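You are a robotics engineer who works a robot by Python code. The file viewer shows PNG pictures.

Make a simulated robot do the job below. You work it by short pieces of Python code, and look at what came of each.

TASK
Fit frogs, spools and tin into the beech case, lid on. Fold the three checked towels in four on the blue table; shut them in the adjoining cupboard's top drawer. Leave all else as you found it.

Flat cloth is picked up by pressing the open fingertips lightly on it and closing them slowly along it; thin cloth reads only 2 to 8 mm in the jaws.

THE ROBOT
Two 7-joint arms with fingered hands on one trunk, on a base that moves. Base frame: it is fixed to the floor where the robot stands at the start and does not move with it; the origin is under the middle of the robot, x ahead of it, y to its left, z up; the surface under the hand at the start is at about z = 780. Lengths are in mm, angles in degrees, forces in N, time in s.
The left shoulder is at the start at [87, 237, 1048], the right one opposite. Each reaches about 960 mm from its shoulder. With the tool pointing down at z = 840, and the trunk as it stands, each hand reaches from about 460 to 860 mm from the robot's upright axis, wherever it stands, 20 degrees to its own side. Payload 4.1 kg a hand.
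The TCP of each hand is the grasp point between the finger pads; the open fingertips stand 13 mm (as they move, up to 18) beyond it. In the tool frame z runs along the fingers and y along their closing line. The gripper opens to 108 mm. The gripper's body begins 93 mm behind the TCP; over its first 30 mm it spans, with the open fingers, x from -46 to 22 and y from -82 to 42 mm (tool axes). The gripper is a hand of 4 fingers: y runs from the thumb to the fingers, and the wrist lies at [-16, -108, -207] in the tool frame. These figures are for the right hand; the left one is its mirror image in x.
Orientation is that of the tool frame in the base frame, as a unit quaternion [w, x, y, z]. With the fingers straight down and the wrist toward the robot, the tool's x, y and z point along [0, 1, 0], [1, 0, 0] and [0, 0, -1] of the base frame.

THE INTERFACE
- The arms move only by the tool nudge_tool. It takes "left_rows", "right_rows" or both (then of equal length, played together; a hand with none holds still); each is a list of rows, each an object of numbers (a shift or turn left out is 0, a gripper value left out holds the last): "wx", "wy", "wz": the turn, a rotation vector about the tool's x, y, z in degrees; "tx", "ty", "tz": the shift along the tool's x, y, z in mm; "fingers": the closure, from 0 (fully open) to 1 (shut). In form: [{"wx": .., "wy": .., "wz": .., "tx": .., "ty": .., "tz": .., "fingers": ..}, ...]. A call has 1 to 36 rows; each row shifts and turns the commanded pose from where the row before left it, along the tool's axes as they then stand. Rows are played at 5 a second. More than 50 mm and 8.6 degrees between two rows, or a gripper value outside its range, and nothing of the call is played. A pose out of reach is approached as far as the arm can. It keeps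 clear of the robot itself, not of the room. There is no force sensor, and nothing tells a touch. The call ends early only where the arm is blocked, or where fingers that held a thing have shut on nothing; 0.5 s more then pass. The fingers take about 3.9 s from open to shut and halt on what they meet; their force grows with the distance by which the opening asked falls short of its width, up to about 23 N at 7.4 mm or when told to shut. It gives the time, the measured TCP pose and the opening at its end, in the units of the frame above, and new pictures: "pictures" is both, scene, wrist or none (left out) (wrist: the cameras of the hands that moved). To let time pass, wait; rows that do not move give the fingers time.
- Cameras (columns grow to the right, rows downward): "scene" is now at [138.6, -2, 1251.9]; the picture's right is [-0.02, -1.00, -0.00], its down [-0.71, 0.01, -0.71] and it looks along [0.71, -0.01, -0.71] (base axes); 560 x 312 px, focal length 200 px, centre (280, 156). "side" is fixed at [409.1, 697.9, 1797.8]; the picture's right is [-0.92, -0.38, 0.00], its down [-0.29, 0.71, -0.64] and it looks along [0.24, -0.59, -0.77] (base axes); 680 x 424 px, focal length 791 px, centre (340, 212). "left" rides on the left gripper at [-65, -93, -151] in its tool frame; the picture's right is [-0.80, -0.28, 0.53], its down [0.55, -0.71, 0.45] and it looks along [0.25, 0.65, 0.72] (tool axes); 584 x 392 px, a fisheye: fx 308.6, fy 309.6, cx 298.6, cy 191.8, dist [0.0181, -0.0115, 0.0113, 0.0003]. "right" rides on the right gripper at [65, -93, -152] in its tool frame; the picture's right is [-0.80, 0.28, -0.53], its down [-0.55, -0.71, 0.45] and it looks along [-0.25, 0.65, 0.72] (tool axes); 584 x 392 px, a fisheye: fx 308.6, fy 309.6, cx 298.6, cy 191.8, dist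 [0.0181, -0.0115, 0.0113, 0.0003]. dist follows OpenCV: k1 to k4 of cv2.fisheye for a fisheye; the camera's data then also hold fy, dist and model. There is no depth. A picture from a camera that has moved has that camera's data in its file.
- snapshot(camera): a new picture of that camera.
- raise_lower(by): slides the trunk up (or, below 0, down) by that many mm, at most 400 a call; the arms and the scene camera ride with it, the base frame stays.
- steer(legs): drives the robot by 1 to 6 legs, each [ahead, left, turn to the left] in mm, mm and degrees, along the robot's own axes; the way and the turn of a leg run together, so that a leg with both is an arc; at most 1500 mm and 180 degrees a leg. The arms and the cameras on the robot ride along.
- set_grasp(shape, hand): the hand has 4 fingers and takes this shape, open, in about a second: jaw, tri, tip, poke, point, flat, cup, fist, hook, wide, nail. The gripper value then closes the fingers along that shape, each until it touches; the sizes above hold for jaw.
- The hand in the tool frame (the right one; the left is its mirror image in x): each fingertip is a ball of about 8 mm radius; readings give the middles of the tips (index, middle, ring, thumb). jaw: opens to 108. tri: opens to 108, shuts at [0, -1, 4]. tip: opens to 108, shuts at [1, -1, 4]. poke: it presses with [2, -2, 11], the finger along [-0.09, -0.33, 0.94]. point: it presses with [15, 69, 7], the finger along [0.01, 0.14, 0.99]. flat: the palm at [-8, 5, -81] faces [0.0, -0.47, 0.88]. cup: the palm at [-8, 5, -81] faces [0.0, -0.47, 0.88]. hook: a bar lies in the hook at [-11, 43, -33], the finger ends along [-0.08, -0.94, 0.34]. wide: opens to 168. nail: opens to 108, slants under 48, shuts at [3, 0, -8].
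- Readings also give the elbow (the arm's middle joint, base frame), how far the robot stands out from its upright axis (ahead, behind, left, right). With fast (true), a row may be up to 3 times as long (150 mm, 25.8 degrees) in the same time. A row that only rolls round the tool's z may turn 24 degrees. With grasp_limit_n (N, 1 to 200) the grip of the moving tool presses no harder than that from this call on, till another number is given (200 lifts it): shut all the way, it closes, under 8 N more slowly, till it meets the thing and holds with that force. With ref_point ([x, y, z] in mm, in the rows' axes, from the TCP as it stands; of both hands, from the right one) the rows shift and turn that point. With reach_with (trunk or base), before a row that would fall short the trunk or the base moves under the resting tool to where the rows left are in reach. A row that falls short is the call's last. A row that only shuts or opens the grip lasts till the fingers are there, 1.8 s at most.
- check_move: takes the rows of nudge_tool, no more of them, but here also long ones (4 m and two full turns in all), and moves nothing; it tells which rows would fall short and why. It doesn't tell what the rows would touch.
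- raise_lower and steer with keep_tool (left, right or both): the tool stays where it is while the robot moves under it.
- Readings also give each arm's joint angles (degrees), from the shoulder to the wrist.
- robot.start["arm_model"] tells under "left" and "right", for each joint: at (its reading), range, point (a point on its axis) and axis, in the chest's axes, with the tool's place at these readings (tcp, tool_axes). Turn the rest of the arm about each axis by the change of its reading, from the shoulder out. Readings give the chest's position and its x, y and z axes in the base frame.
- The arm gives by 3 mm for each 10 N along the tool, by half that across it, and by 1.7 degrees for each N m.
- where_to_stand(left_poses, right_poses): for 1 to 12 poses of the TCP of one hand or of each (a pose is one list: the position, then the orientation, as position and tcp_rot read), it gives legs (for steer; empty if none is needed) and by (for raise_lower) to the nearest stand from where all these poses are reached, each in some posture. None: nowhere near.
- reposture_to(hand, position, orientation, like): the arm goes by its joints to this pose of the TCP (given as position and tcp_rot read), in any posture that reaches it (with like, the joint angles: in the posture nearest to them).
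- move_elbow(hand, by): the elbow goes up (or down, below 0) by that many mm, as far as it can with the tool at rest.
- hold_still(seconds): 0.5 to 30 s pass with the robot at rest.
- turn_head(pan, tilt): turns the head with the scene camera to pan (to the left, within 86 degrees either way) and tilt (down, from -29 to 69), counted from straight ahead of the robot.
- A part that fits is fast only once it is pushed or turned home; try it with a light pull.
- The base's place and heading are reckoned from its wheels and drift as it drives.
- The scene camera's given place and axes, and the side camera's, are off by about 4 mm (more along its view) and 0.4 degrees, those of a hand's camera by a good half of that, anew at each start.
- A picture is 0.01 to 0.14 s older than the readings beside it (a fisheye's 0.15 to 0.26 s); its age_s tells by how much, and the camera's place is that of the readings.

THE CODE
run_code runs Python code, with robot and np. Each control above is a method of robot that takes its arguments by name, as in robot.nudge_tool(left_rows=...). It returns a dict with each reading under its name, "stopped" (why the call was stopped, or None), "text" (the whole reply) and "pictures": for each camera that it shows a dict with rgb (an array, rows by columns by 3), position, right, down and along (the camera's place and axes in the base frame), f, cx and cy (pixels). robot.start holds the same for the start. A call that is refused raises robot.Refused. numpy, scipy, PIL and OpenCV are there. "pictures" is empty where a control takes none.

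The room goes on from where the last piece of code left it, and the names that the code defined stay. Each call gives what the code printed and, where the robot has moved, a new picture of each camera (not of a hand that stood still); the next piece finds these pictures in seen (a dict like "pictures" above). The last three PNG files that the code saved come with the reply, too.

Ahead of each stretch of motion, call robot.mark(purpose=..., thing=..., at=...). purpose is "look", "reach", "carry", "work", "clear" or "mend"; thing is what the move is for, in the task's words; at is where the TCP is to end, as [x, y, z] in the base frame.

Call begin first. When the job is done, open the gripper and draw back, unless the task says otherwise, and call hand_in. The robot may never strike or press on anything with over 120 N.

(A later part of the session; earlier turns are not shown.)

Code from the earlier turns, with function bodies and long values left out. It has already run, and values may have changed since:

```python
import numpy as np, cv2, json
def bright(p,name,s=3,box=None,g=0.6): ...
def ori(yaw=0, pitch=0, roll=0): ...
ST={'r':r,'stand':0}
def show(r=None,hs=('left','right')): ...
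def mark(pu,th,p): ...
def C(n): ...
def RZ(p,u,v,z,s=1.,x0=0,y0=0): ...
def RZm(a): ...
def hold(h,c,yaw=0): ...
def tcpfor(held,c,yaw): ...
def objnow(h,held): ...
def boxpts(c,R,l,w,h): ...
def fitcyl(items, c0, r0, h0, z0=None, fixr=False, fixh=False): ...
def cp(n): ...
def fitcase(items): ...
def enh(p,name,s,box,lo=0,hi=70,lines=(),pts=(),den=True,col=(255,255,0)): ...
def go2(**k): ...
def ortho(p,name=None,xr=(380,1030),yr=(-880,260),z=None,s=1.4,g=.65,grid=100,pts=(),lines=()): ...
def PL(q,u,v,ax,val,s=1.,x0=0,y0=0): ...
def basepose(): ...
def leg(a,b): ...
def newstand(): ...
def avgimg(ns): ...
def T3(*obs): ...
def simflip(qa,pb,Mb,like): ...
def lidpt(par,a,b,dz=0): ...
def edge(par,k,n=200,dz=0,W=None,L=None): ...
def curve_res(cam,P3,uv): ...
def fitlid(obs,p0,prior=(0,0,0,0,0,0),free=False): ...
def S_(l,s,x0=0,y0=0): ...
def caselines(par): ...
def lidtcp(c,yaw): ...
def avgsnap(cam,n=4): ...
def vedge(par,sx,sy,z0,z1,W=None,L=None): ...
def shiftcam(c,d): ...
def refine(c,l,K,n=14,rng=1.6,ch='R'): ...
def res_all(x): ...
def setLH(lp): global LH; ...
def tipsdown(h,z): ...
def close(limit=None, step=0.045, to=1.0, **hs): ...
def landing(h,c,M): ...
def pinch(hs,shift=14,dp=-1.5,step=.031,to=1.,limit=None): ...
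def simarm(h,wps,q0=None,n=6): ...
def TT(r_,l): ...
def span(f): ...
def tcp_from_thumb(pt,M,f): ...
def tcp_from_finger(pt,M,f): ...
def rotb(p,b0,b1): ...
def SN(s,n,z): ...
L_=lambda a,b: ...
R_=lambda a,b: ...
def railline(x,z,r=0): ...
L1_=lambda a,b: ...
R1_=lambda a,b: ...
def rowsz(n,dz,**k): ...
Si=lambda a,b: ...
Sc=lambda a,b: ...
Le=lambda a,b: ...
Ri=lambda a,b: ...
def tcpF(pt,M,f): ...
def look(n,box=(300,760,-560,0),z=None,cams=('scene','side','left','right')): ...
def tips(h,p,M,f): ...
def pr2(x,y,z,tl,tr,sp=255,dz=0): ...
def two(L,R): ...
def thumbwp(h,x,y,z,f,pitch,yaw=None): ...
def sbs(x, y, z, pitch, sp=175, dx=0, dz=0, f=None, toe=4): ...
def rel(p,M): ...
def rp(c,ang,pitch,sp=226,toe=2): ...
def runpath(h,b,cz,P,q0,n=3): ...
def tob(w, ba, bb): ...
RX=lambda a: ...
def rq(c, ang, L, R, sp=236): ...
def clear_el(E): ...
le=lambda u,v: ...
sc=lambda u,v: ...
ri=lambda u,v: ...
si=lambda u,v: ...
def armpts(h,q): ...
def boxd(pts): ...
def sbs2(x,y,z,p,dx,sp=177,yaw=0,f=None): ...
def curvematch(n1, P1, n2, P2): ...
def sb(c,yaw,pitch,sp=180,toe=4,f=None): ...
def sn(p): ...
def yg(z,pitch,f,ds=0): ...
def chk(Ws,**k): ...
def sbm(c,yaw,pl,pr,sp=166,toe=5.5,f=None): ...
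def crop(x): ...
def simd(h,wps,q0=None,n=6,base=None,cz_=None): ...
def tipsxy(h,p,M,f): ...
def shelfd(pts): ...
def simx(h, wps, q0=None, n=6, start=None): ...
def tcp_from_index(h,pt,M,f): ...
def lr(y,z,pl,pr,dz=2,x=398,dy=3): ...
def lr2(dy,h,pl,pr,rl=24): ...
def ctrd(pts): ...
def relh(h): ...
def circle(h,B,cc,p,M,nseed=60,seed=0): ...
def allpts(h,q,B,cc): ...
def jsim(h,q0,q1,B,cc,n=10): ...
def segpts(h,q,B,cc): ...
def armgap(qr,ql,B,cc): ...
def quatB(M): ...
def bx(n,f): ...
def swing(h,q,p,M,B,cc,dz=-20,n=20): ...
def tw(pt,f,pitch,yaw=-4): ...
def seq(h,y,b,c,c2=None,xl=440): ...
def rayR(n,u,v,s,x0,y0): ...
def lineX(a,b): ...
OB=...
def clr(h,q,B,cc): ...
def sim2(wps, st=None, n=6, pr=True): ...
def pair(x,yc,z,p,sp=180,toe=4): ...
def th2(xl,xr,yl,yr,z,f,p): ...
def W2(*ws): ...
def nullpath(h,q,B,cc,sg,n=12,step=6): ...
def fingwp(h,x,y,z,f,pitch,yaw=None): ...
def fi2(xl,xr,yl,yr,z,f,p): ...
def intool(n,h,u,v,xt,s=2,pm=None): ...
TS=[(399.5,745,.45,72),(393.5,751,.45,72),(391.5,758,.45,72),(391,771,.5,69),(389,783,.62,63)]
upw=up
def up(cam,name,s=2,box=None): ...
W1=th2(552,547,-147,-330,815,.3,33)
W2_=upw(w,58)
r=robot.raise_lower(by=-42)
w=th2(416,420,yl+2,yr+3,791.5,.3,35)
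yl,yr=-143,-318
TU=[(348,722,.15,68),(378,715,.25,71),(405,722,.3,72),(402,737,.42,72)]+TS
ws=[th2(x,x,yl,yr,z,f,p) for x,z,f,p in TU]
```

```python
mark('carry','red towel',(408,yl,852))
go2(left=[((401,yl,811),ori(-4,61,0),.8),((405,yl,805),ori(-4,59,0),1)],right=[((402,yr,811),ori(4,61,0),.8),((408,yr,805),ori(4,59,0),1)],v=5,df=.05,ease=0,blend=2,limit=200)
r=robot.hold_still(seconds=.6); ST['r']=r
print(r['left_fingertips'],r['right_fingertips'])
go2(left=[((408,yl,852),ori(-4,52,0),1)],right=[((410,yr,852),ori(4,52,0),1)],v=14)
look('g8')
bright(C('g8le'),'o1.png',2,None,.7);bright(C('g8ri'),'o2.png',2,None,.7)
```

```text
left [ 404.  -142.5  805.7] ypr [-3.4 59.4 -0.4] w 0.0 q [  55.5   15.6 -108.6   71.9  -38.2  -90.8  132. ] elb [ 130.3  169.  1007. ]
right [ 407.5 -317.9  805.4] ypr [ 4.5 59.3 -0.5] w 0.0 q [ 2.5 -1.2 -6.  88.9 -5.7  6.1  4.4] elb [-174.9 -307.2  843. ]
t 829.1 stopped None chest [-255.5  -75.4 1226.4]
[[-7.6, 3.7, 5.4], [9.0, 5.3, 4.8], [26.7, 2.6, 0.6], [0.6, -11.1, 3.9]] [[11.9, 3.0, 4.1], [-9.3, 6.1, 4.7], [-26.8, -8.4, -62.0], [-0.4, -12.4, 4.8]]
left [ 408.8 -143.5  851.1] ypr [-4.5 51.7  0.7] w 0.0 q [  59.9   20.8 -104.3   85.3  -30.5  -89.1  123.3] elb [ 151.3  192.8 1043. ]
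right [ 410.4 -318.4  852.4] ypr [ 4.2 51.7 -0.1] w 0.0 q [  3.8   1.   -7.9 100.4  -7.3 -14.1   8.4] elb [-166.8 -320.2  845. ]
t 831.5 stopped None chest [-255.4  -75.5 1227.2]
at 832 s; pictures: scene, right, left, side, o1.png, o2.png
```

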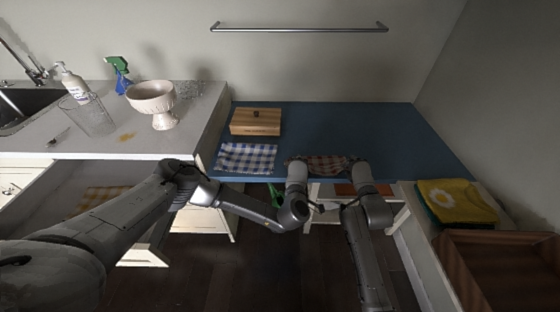

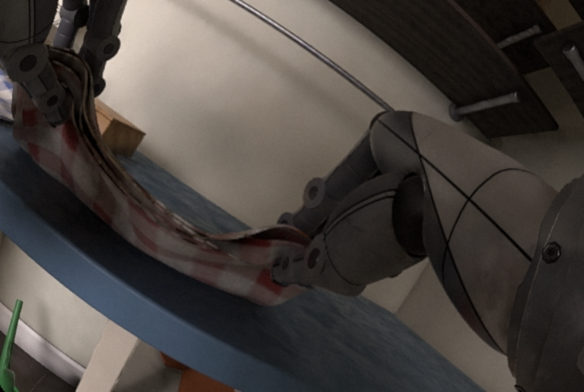

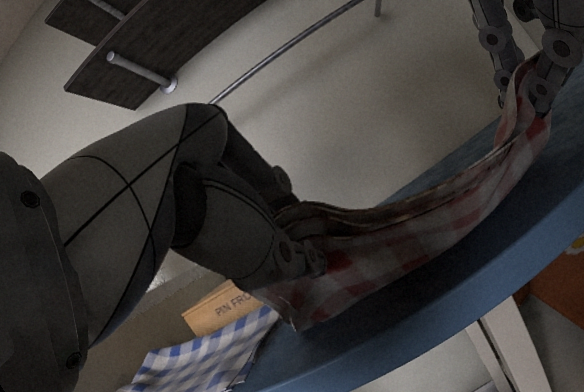

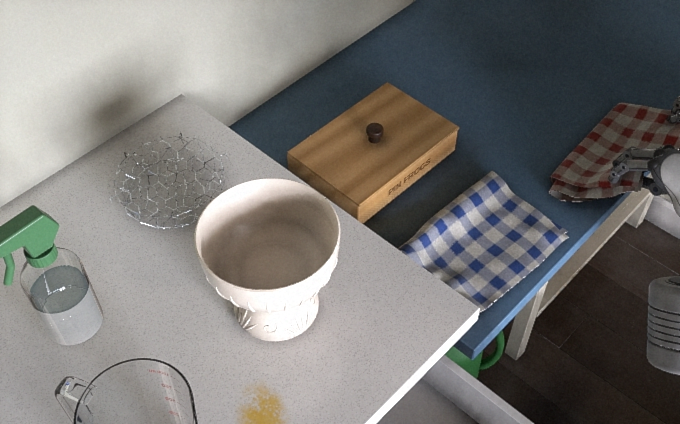

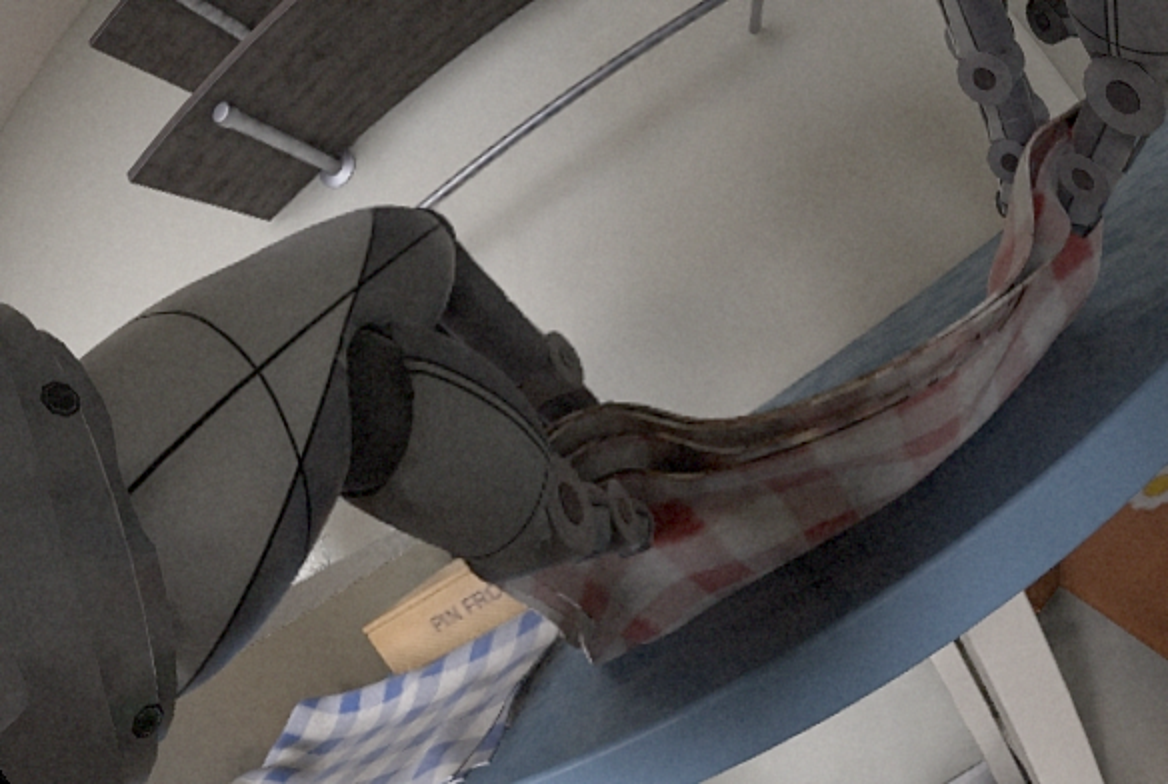

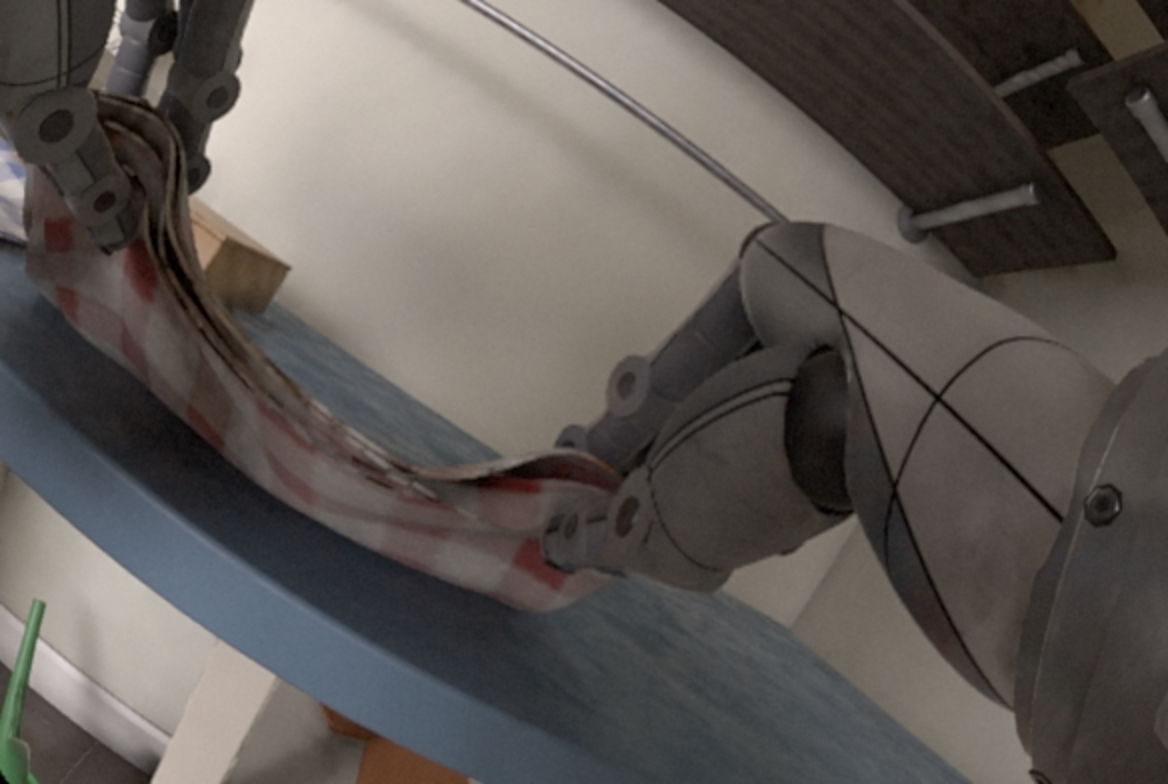

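```python
mark('carry','red towel',(345,yl,1020))
r=robot.raise_lower(by=152); ST['r']=r; show()
W=pair(345,(yl+yr)/2,1022,28,sp=175)
s=sim2([(None,None,*W)])
go2(left=[(*W[0],1)],right=[(*W[1],1)],v=20,w=6)
look('g9')
bright(C('g9le'),'o1.png',2,None,.7);bright(C('g9ri'),'o2.png',2,None,.7)
```

```text
left [ 409.6 -143.6 1002.7] ypr [-4.6 51.7  0.7] w 0.0 q [  60.2   20.8 -104.9   85.7  -30.1  -89.7  123.6] elb [ 152.6  192.2 1197. ]
right [ 410.9 -318.  1002.9] ypr [ 4.1 51.7  0.1] w 0.0 q [  3.3   0.6  -7.8 100.9  -6.5 -14.2   7.2] elb [-169.8 -318.1  997. ]
t 834.1 stopped None chest [-251.9  -75.7 1379.1]
[-257.  -75.   -3.] 1379 gap 17
   l [ 345 -143 1022] q[ 61  26 -97 107  -7 -92 111] e0 el[ 183  216 1218] sw408 (246, 'table', 21)
   r [ 345 -318 1022] q[  3   6 -13 119  -3 -57  11] e0 el[-147 -354 1001] sw365 (184, 'box', 4)
left [ 344.6 -142.5 1023.1] ypr [-4.3 28.2 -0. ] w 0.0 q [ 61.8  26.1 -96.1 108.5  -7.4 -92.2 110.1] elb [ 161.1  221.  1220. ]
right [ 344.4 -318.3 1023. ] ypr [ 3.4 28.2  0.2] w 0.0 q [  4.4  12.8 -17.2 120.1  -5.8 -56.3  20.3] elb [-166.2 -393.6 1005. ]
t 836.4 stopped None chest [-252.4  -75.8 1378.6]
at 837 s; pictures: scene, right, left, side, o1.png, o2.png
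```

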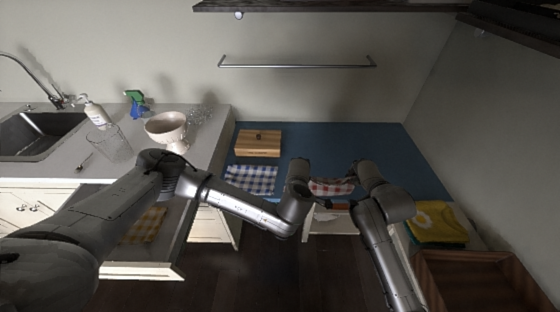

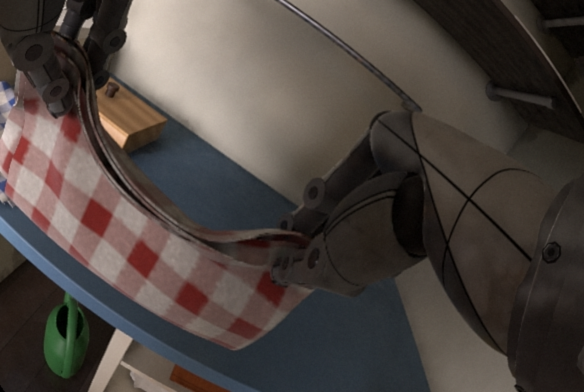

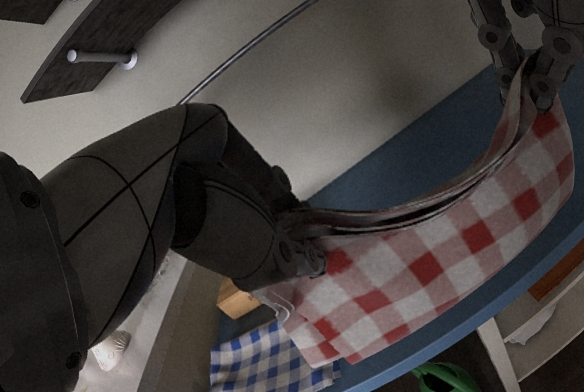

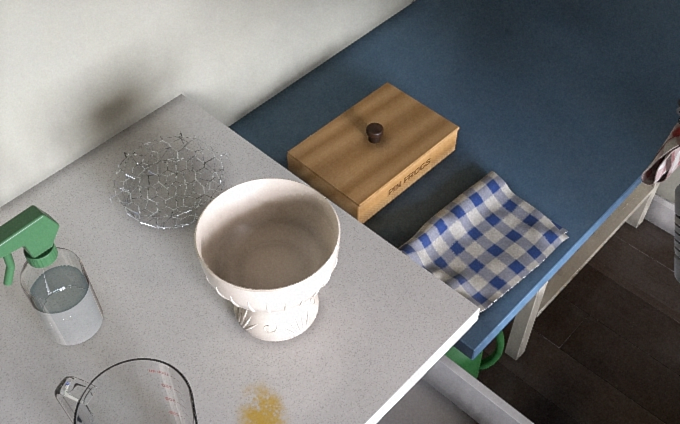

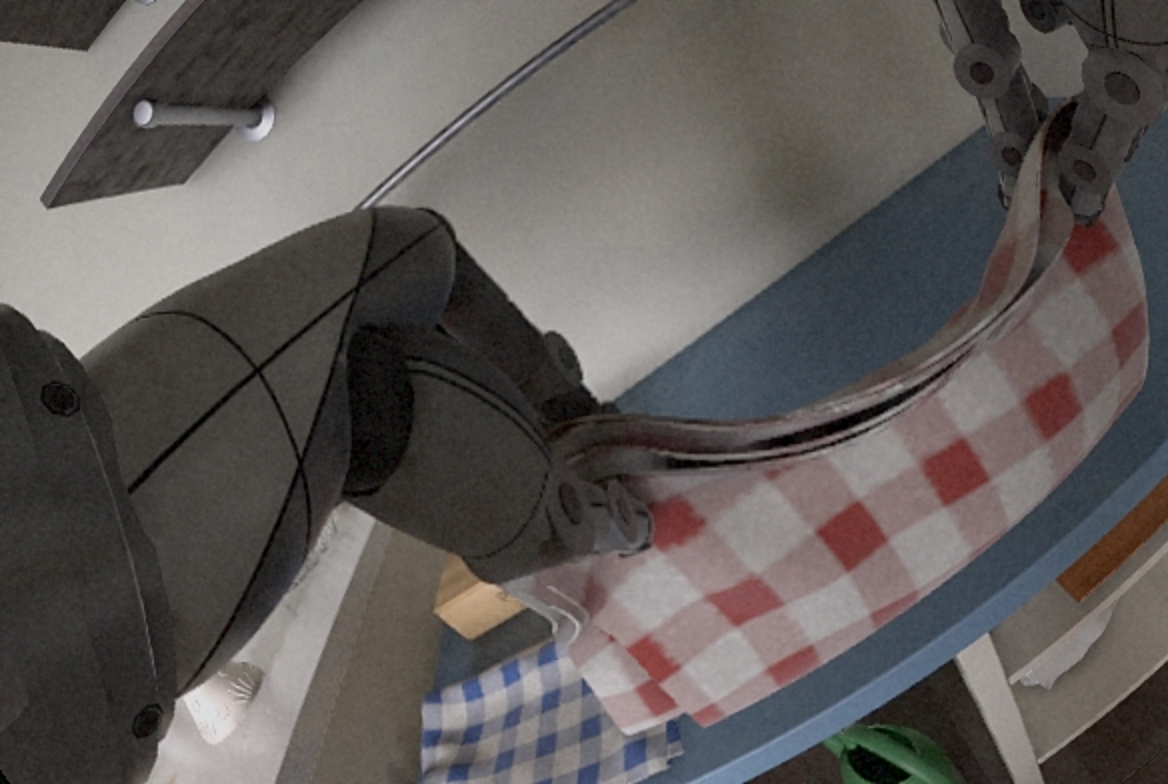

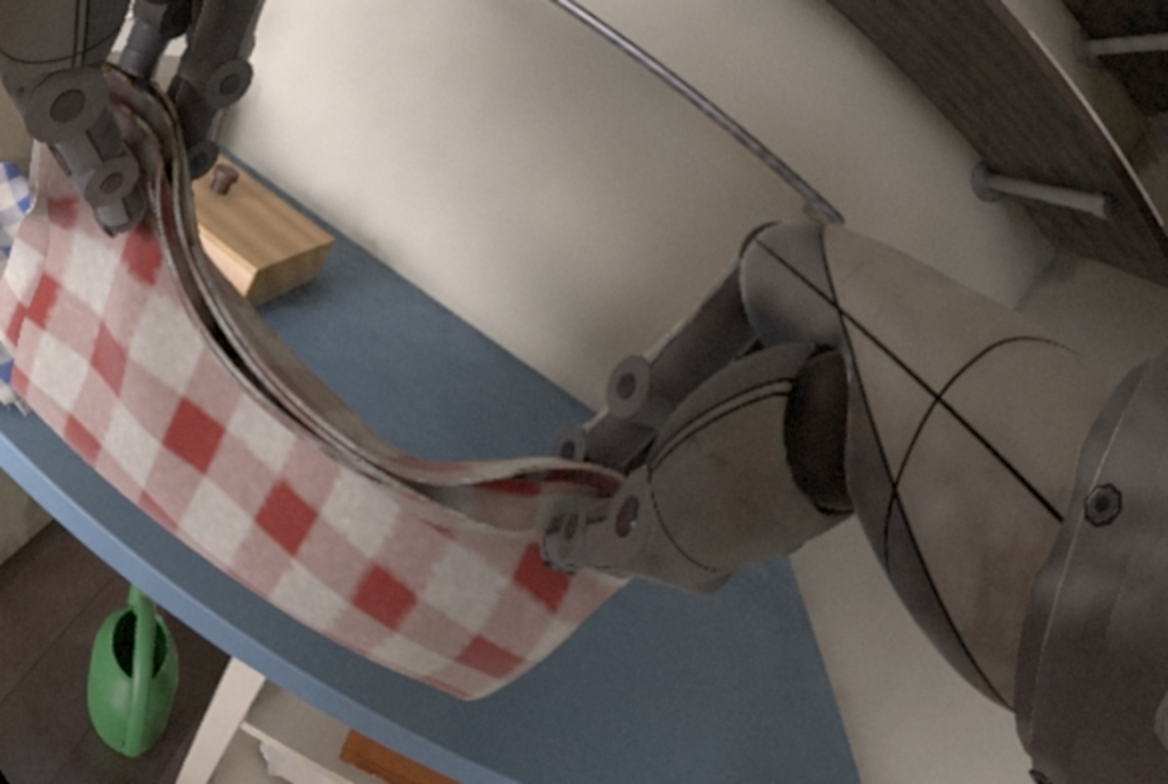

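```python
BD=(-285,714,-3.3)
s=sim2([(BD,None,None,None)],n=12)
mark('carry','red towel',(317,647,1022))
r=robot.steer(legs=[leg(basepose(),np.array(BD))]);ST['r']=r;newstand(); show(); print(basepose())
look('h0')
bright(C('h0le'),'o1.png',2,None,.7);bright(C('h0sc'),'o2.png',4,(170,120,450,312),.7);bright(C('h0ri'),'o3.png',2,None,.7)
```

```text
[-285.  714.   -3.] 1379 gap 18
   l [ 321  644 1038] q[ 62  26 -96 108  -7 -92 110] e0 el[ 159 1007 1224] sw403 (211, 'ctr', 22)
   r [ 319  467 1039] q[  4  13 -17 120  -6 -56  20] e0 el[-171  393 1007] sw358 (145, 'front', 8)
left [ 313.7  644.3 1023.2] ypr [-4.4 28.1 -0.3] w 0.0 q [ 61.7  26.1 -96.  108.6  -7.5 -92.2 110.2] elb [ 131.5 1009.1 1220. ]
right [ 313.1  468.6 1023.1] ypr [ 3.2 28.2  0.2] w 0.0 q [  4.5  12.8 -17.2 120.   -5.7 -56.2  20.2] elb [-197.1  395.1 1005. ]
t 841.5 stopped None chest [-282.9  713.3 1378.6]
[-287.9  713.6   -3.3]
at 841 s; pictures: scene, right, left, side, o1.png, o2.png, o3.png
```

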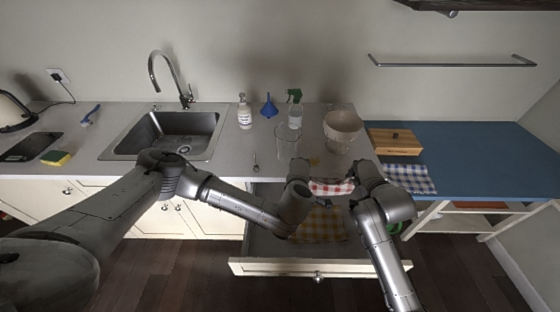

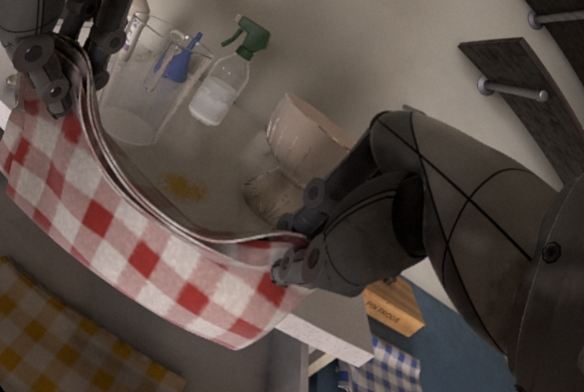

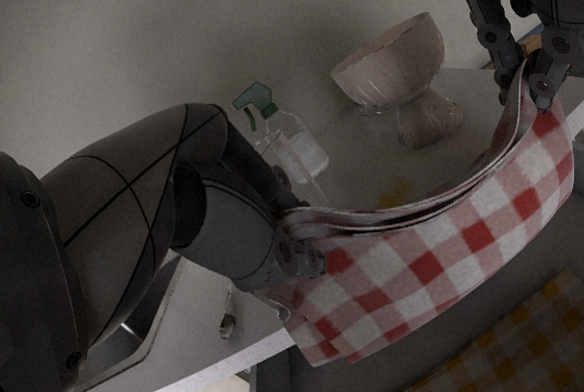

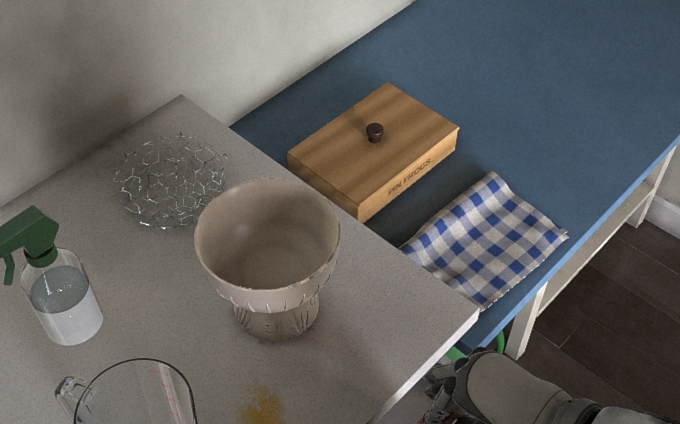

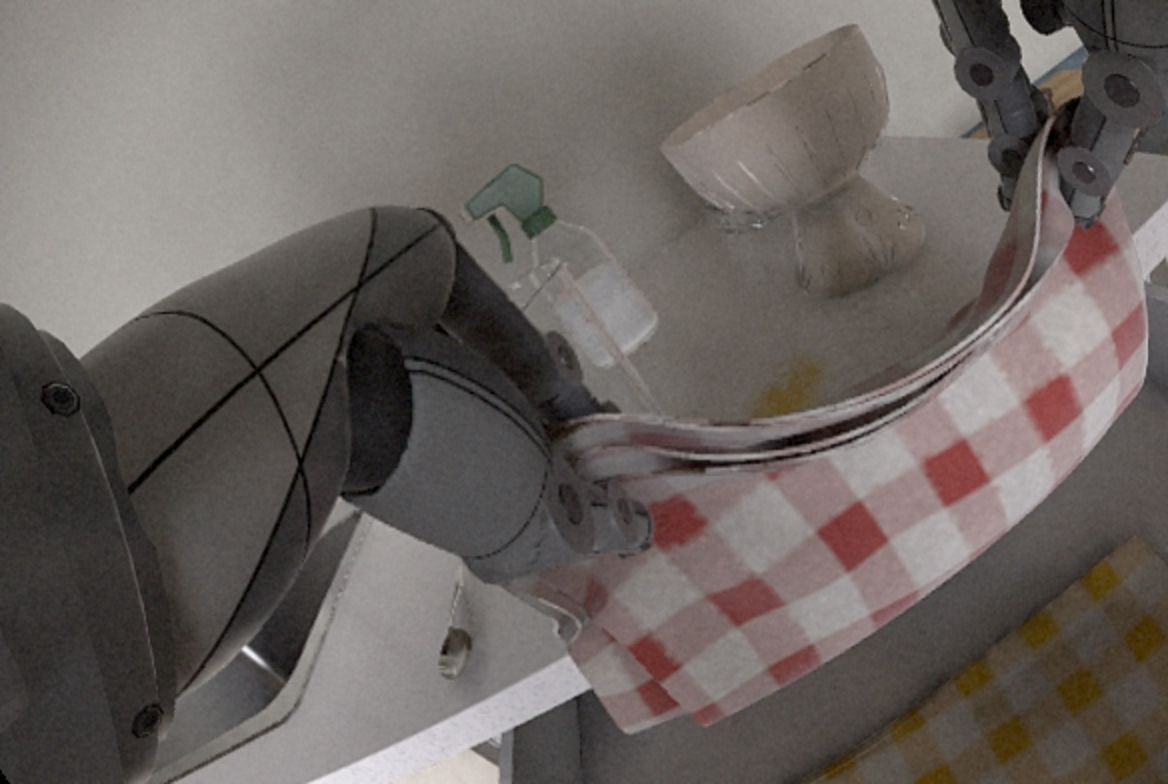

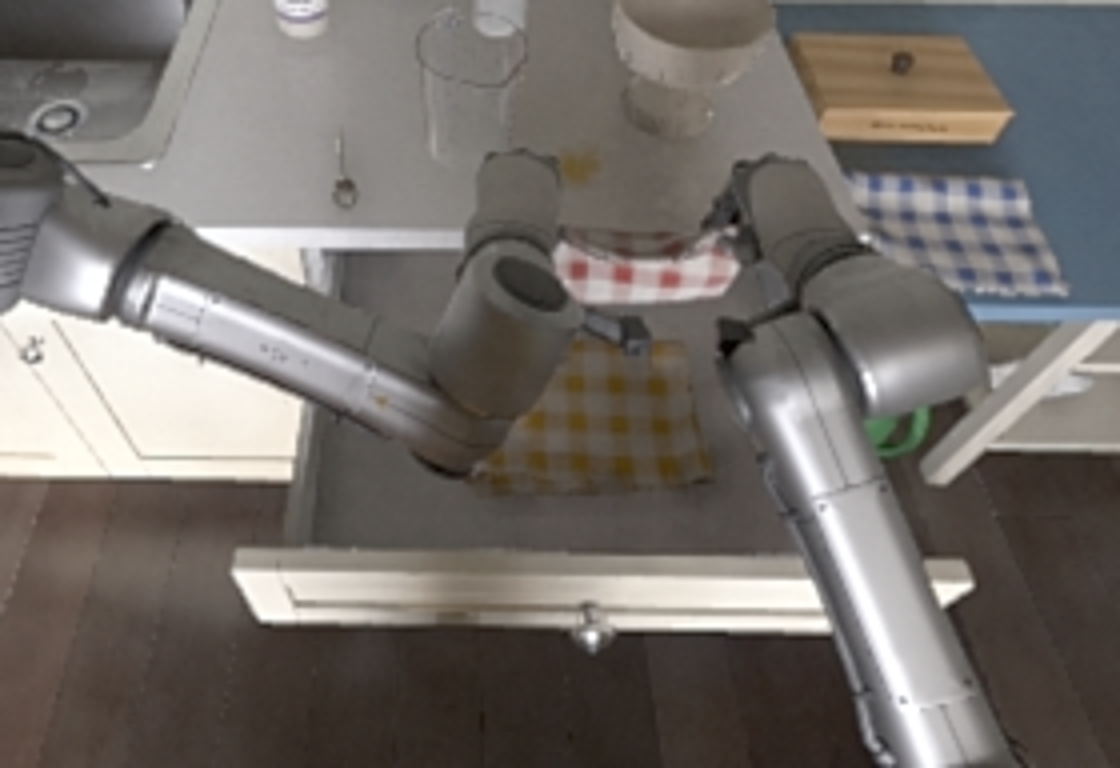

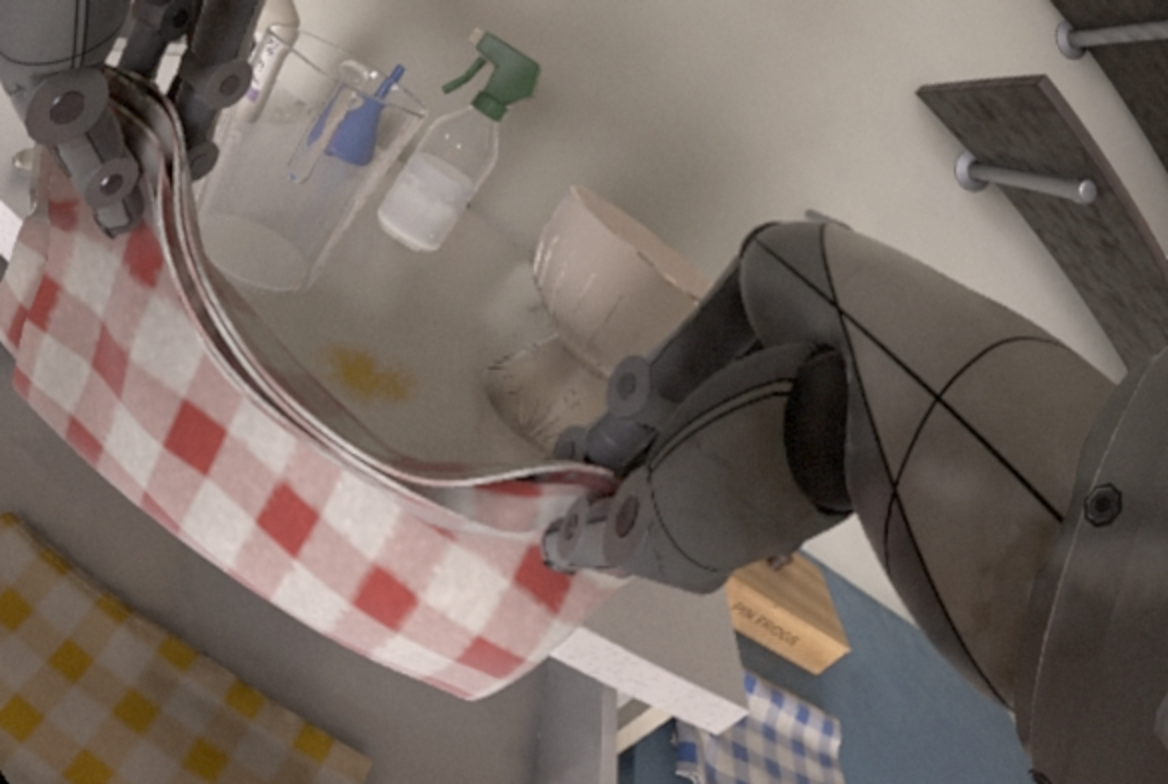

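```python
for uv in ((450,549),(750,554),(965,560)): print('front',RZ(C('h0sc'),*uv,880,4,170,120))
print('ctr',RZ(C('h0sc'),300,229,911,4,170,120),RZ(C('h0ri'),745,705,911,2))
print('yellow',RZ(C('h0ri'),8,513,778,2),RZ(C('h0ri'),370,760,778,2),RZ(C('h0le'),1138,535,778,2),[RZ(C('h0sc'),*uv,775,4,170,120).round() for uv in ((470,492),(600,495),(718,480))])
print('red bottom',T3(('h0le',1143,388,2,0,0),('h0ri',473,698,2,0,0)),T3(('h0le',703,726,2,0,0),('h0ri',14,388,2,0,0)),T3(('h0le',800,668,2,0,0),('h0ri',80,447,2,0,0)))
```

```text
front [ 84.6 708.9 880. ]
front [ 87.2 462.5 880. ]
front [ 87.1 288.3 880. ]
ctr [392.2 875.6 911. ] [401.  271.6 911. ]
yellow [335.9 705.1 778. ] [343.8 447.9 778. ] [343.4 437.6 778. ] [array([172., 690., 775.]), array([173., 561., 775.]), array([190., 441., 775.])]
red bottom (array([309.8, 450.6, 922. ]), [0.1, 0.1]) (array([302.5, 672.5, 920.2]), [1.1, 1.1]) (array([295.1, 625.9, 931.9]), [1.2, 1.2])
at 841 s; pictures: none, as the robot has not moved
```

```python
OB['front']=[68,88,288,880,735,880]
yc=558
LAY=[(342,945,27),(343,897,26),(310,867,23),(270,837,18),(240,811,14)]
s=sim2([(None,None,*pair(x,yc,z,p,sp=175.5)) for x,z,p in (LAY[1],LAY[-1])])
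mark('carry','red towel',(240,646,811))
ws=[pair(x,yc,z,p,sp=175.5) for x,z,p in LAY]
go2(left=[(*w[0],1) for w in ws],right=[(*w[1],1) for w in ws],v=[24,18,14,14,12],blend=14)
look('h1')
bright(C('h1le'),'o1.png',2,None,.7);bright(C('h1sc'),'o2.png',6,(250,160,420,290),.7);bright(C('h1ri'),'o3.png',2,None,.7)
```

```text
[-288.  714.   -3.] 1379 gap 17
   l [343 646 897] q[  55   20 -102   86  -11  -77  118] e0 el[ 127  983 1169] sw480 (84, 'ctr', 22)
   r [343 470 897] q[  4   9 -17  97  -8 -37  19] e0 el[-178  418 1002] sw445 (85, 'ctr', 22)
[-288.  714.   -3.] 1379 gap 14
   l [240 646 811] q[  47   17 -105   88   -8  -78  118] e0 el[  91  980 1124] sw476 (34, 'front', 20)
   r [240 470 811] q[ -7  10 -20  99  -7 -41  19] e0 el[-249  417  999] sw437 (34, 'front', 20)
left [240.1 646.2 811.8] ypr [-3.7 14.  -0.3] w 0.0 q [  47.7   17.8 -103.9   88.3   -8.6  -78.5  118. ] elb [  69.   984.8 1125. ]
right [239.8 470.4 812.3] ypr [ 3.6 14.2  0.3] w 0.0 q [ -5.3  13.6 -23.2 100.   -9.4 -40.4  25.5] elb [-267.7  395.5 1002. ]
t 845.8 stopped None chest [-283.7  713.3 1379.6]
at 846 s; pictures: scene, right, left, side, o1.png, o2.png, o3.png
```

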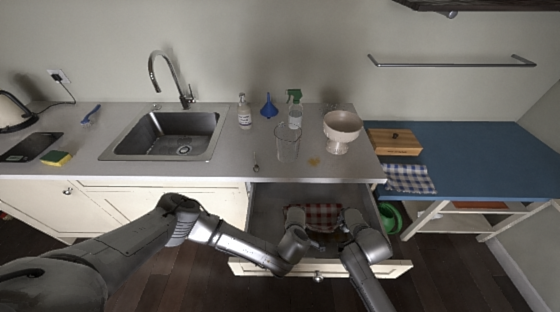

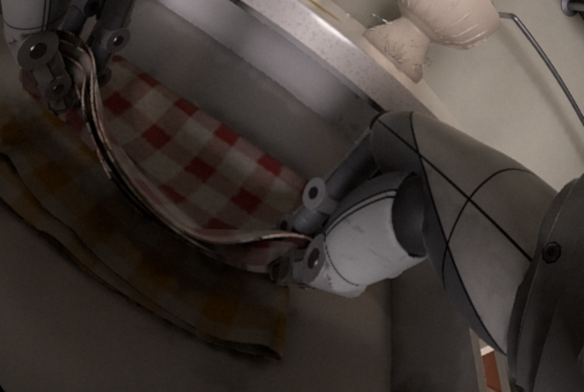

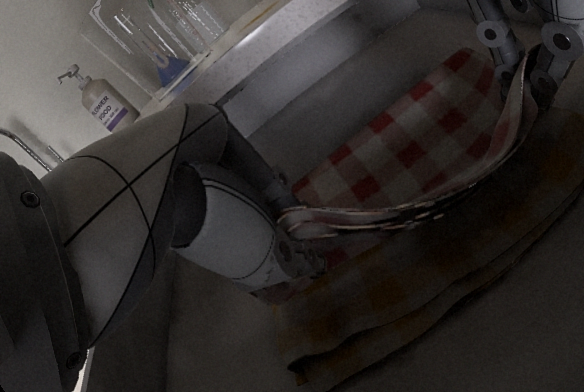

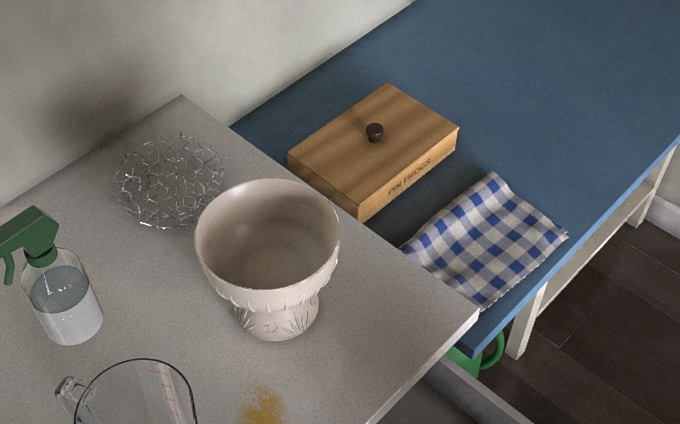

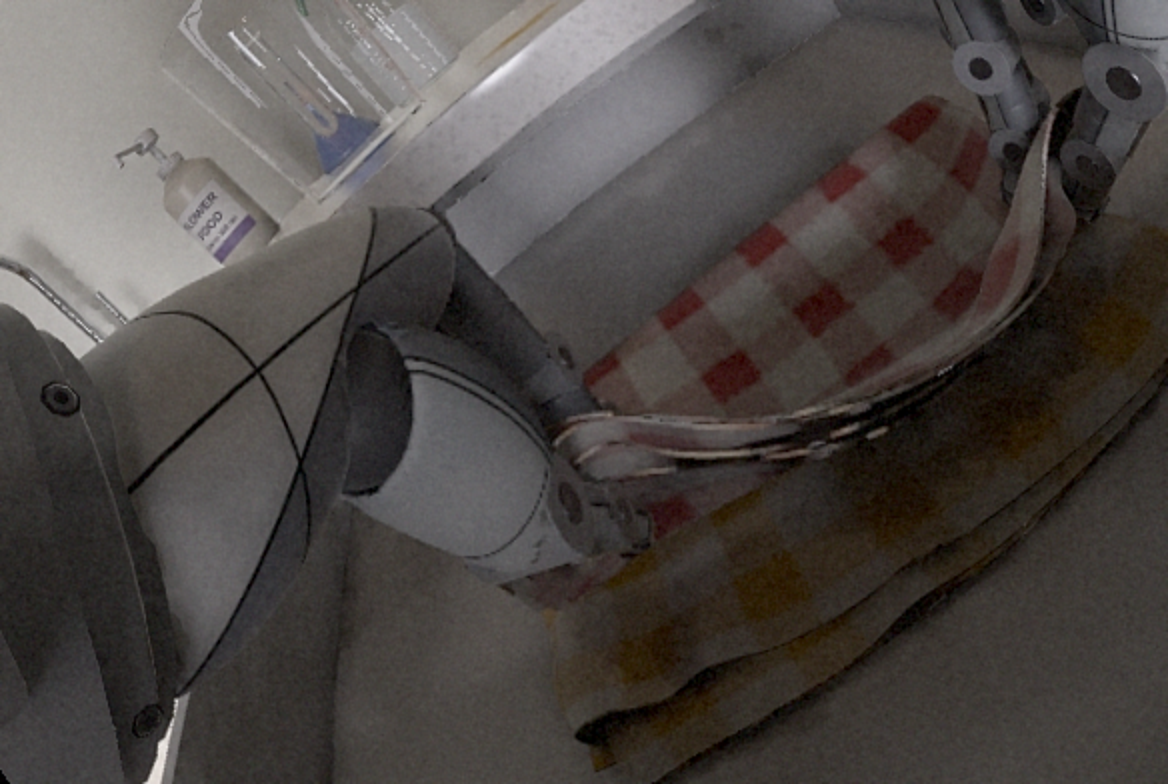

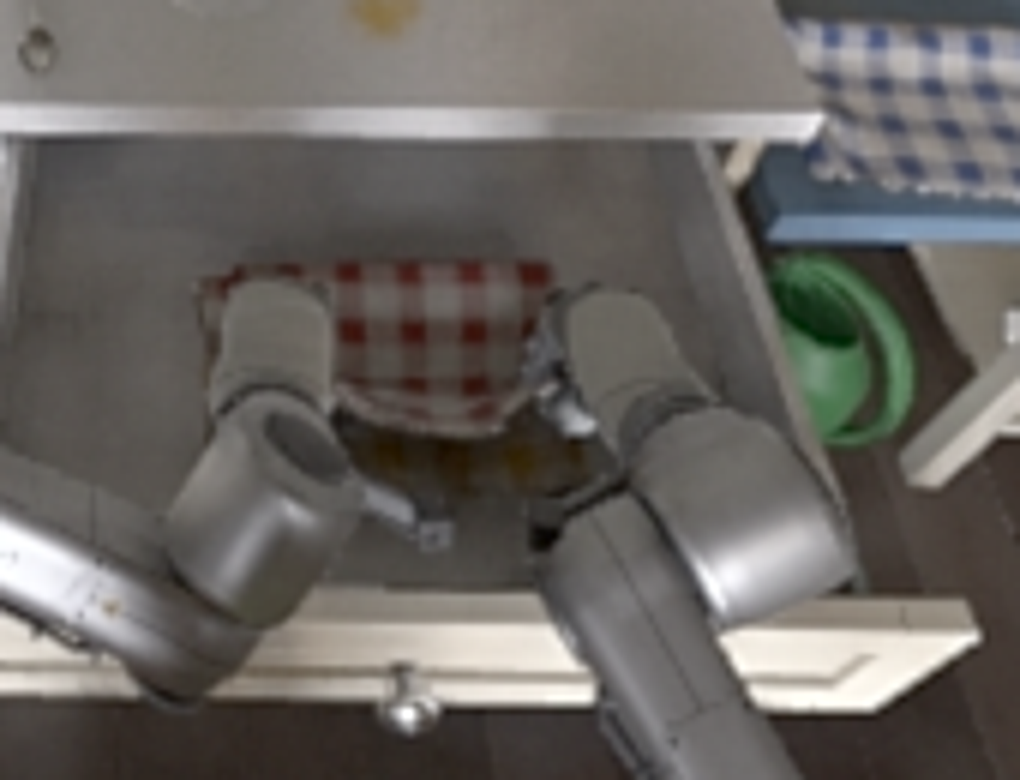

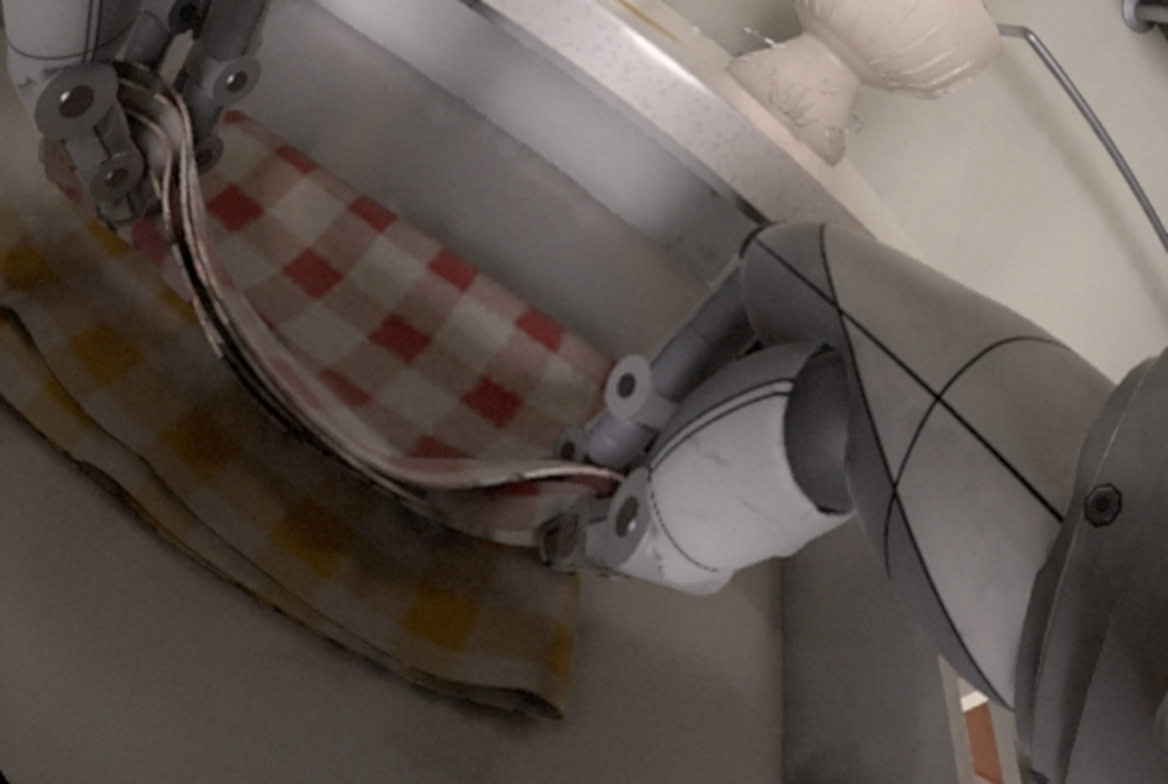

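```python
REL=[(240,813,14,.55),(235,820,14,.12),(219,830,14,.08),(220,872,16,.12),(262,945,26,.28)]
mark('clear','red towel',(262,646,945))
ws=[(pair(x,yc,z,p,sp=176),f) for x,z,p,f in REL]
go2(left=[(*w[0],f) for w,f in ws],right=[(*w[1],f) for w,f in ws],v=[8,8,10,16,28],df=.055,blend=10)
look('h2')
bright(C('h2le'),'o1.png',2,None,.6);bright(C('h2sc'),'o2.png',6,(250,160,420,290),.7);bright(C('h2ri'),'o3.png',2,None,.6)
```

```text
left [262.  646.2 945.4] ypr [-4.4 25.9  0.3] w 77.4 q [  54.4   22.5 -101.1  104.6  -13.2  -93.2  113.6] elb [ 102.3 1001.5 1168. ]
right [261.5 470.2 943.8] ypr [ 4.4 25.8 -0.3] w 77.4 q [ -5.   15.6 -22.  116.6 -10.7 -45.6  25. ] elb [-265.6  381.3 1004. ]
t 855.3 stopped None chest [-283.6  713.3 1378.7]
at 855 s; pictures: scene, right, left, side, o1.png, o2.png, o3.png
```

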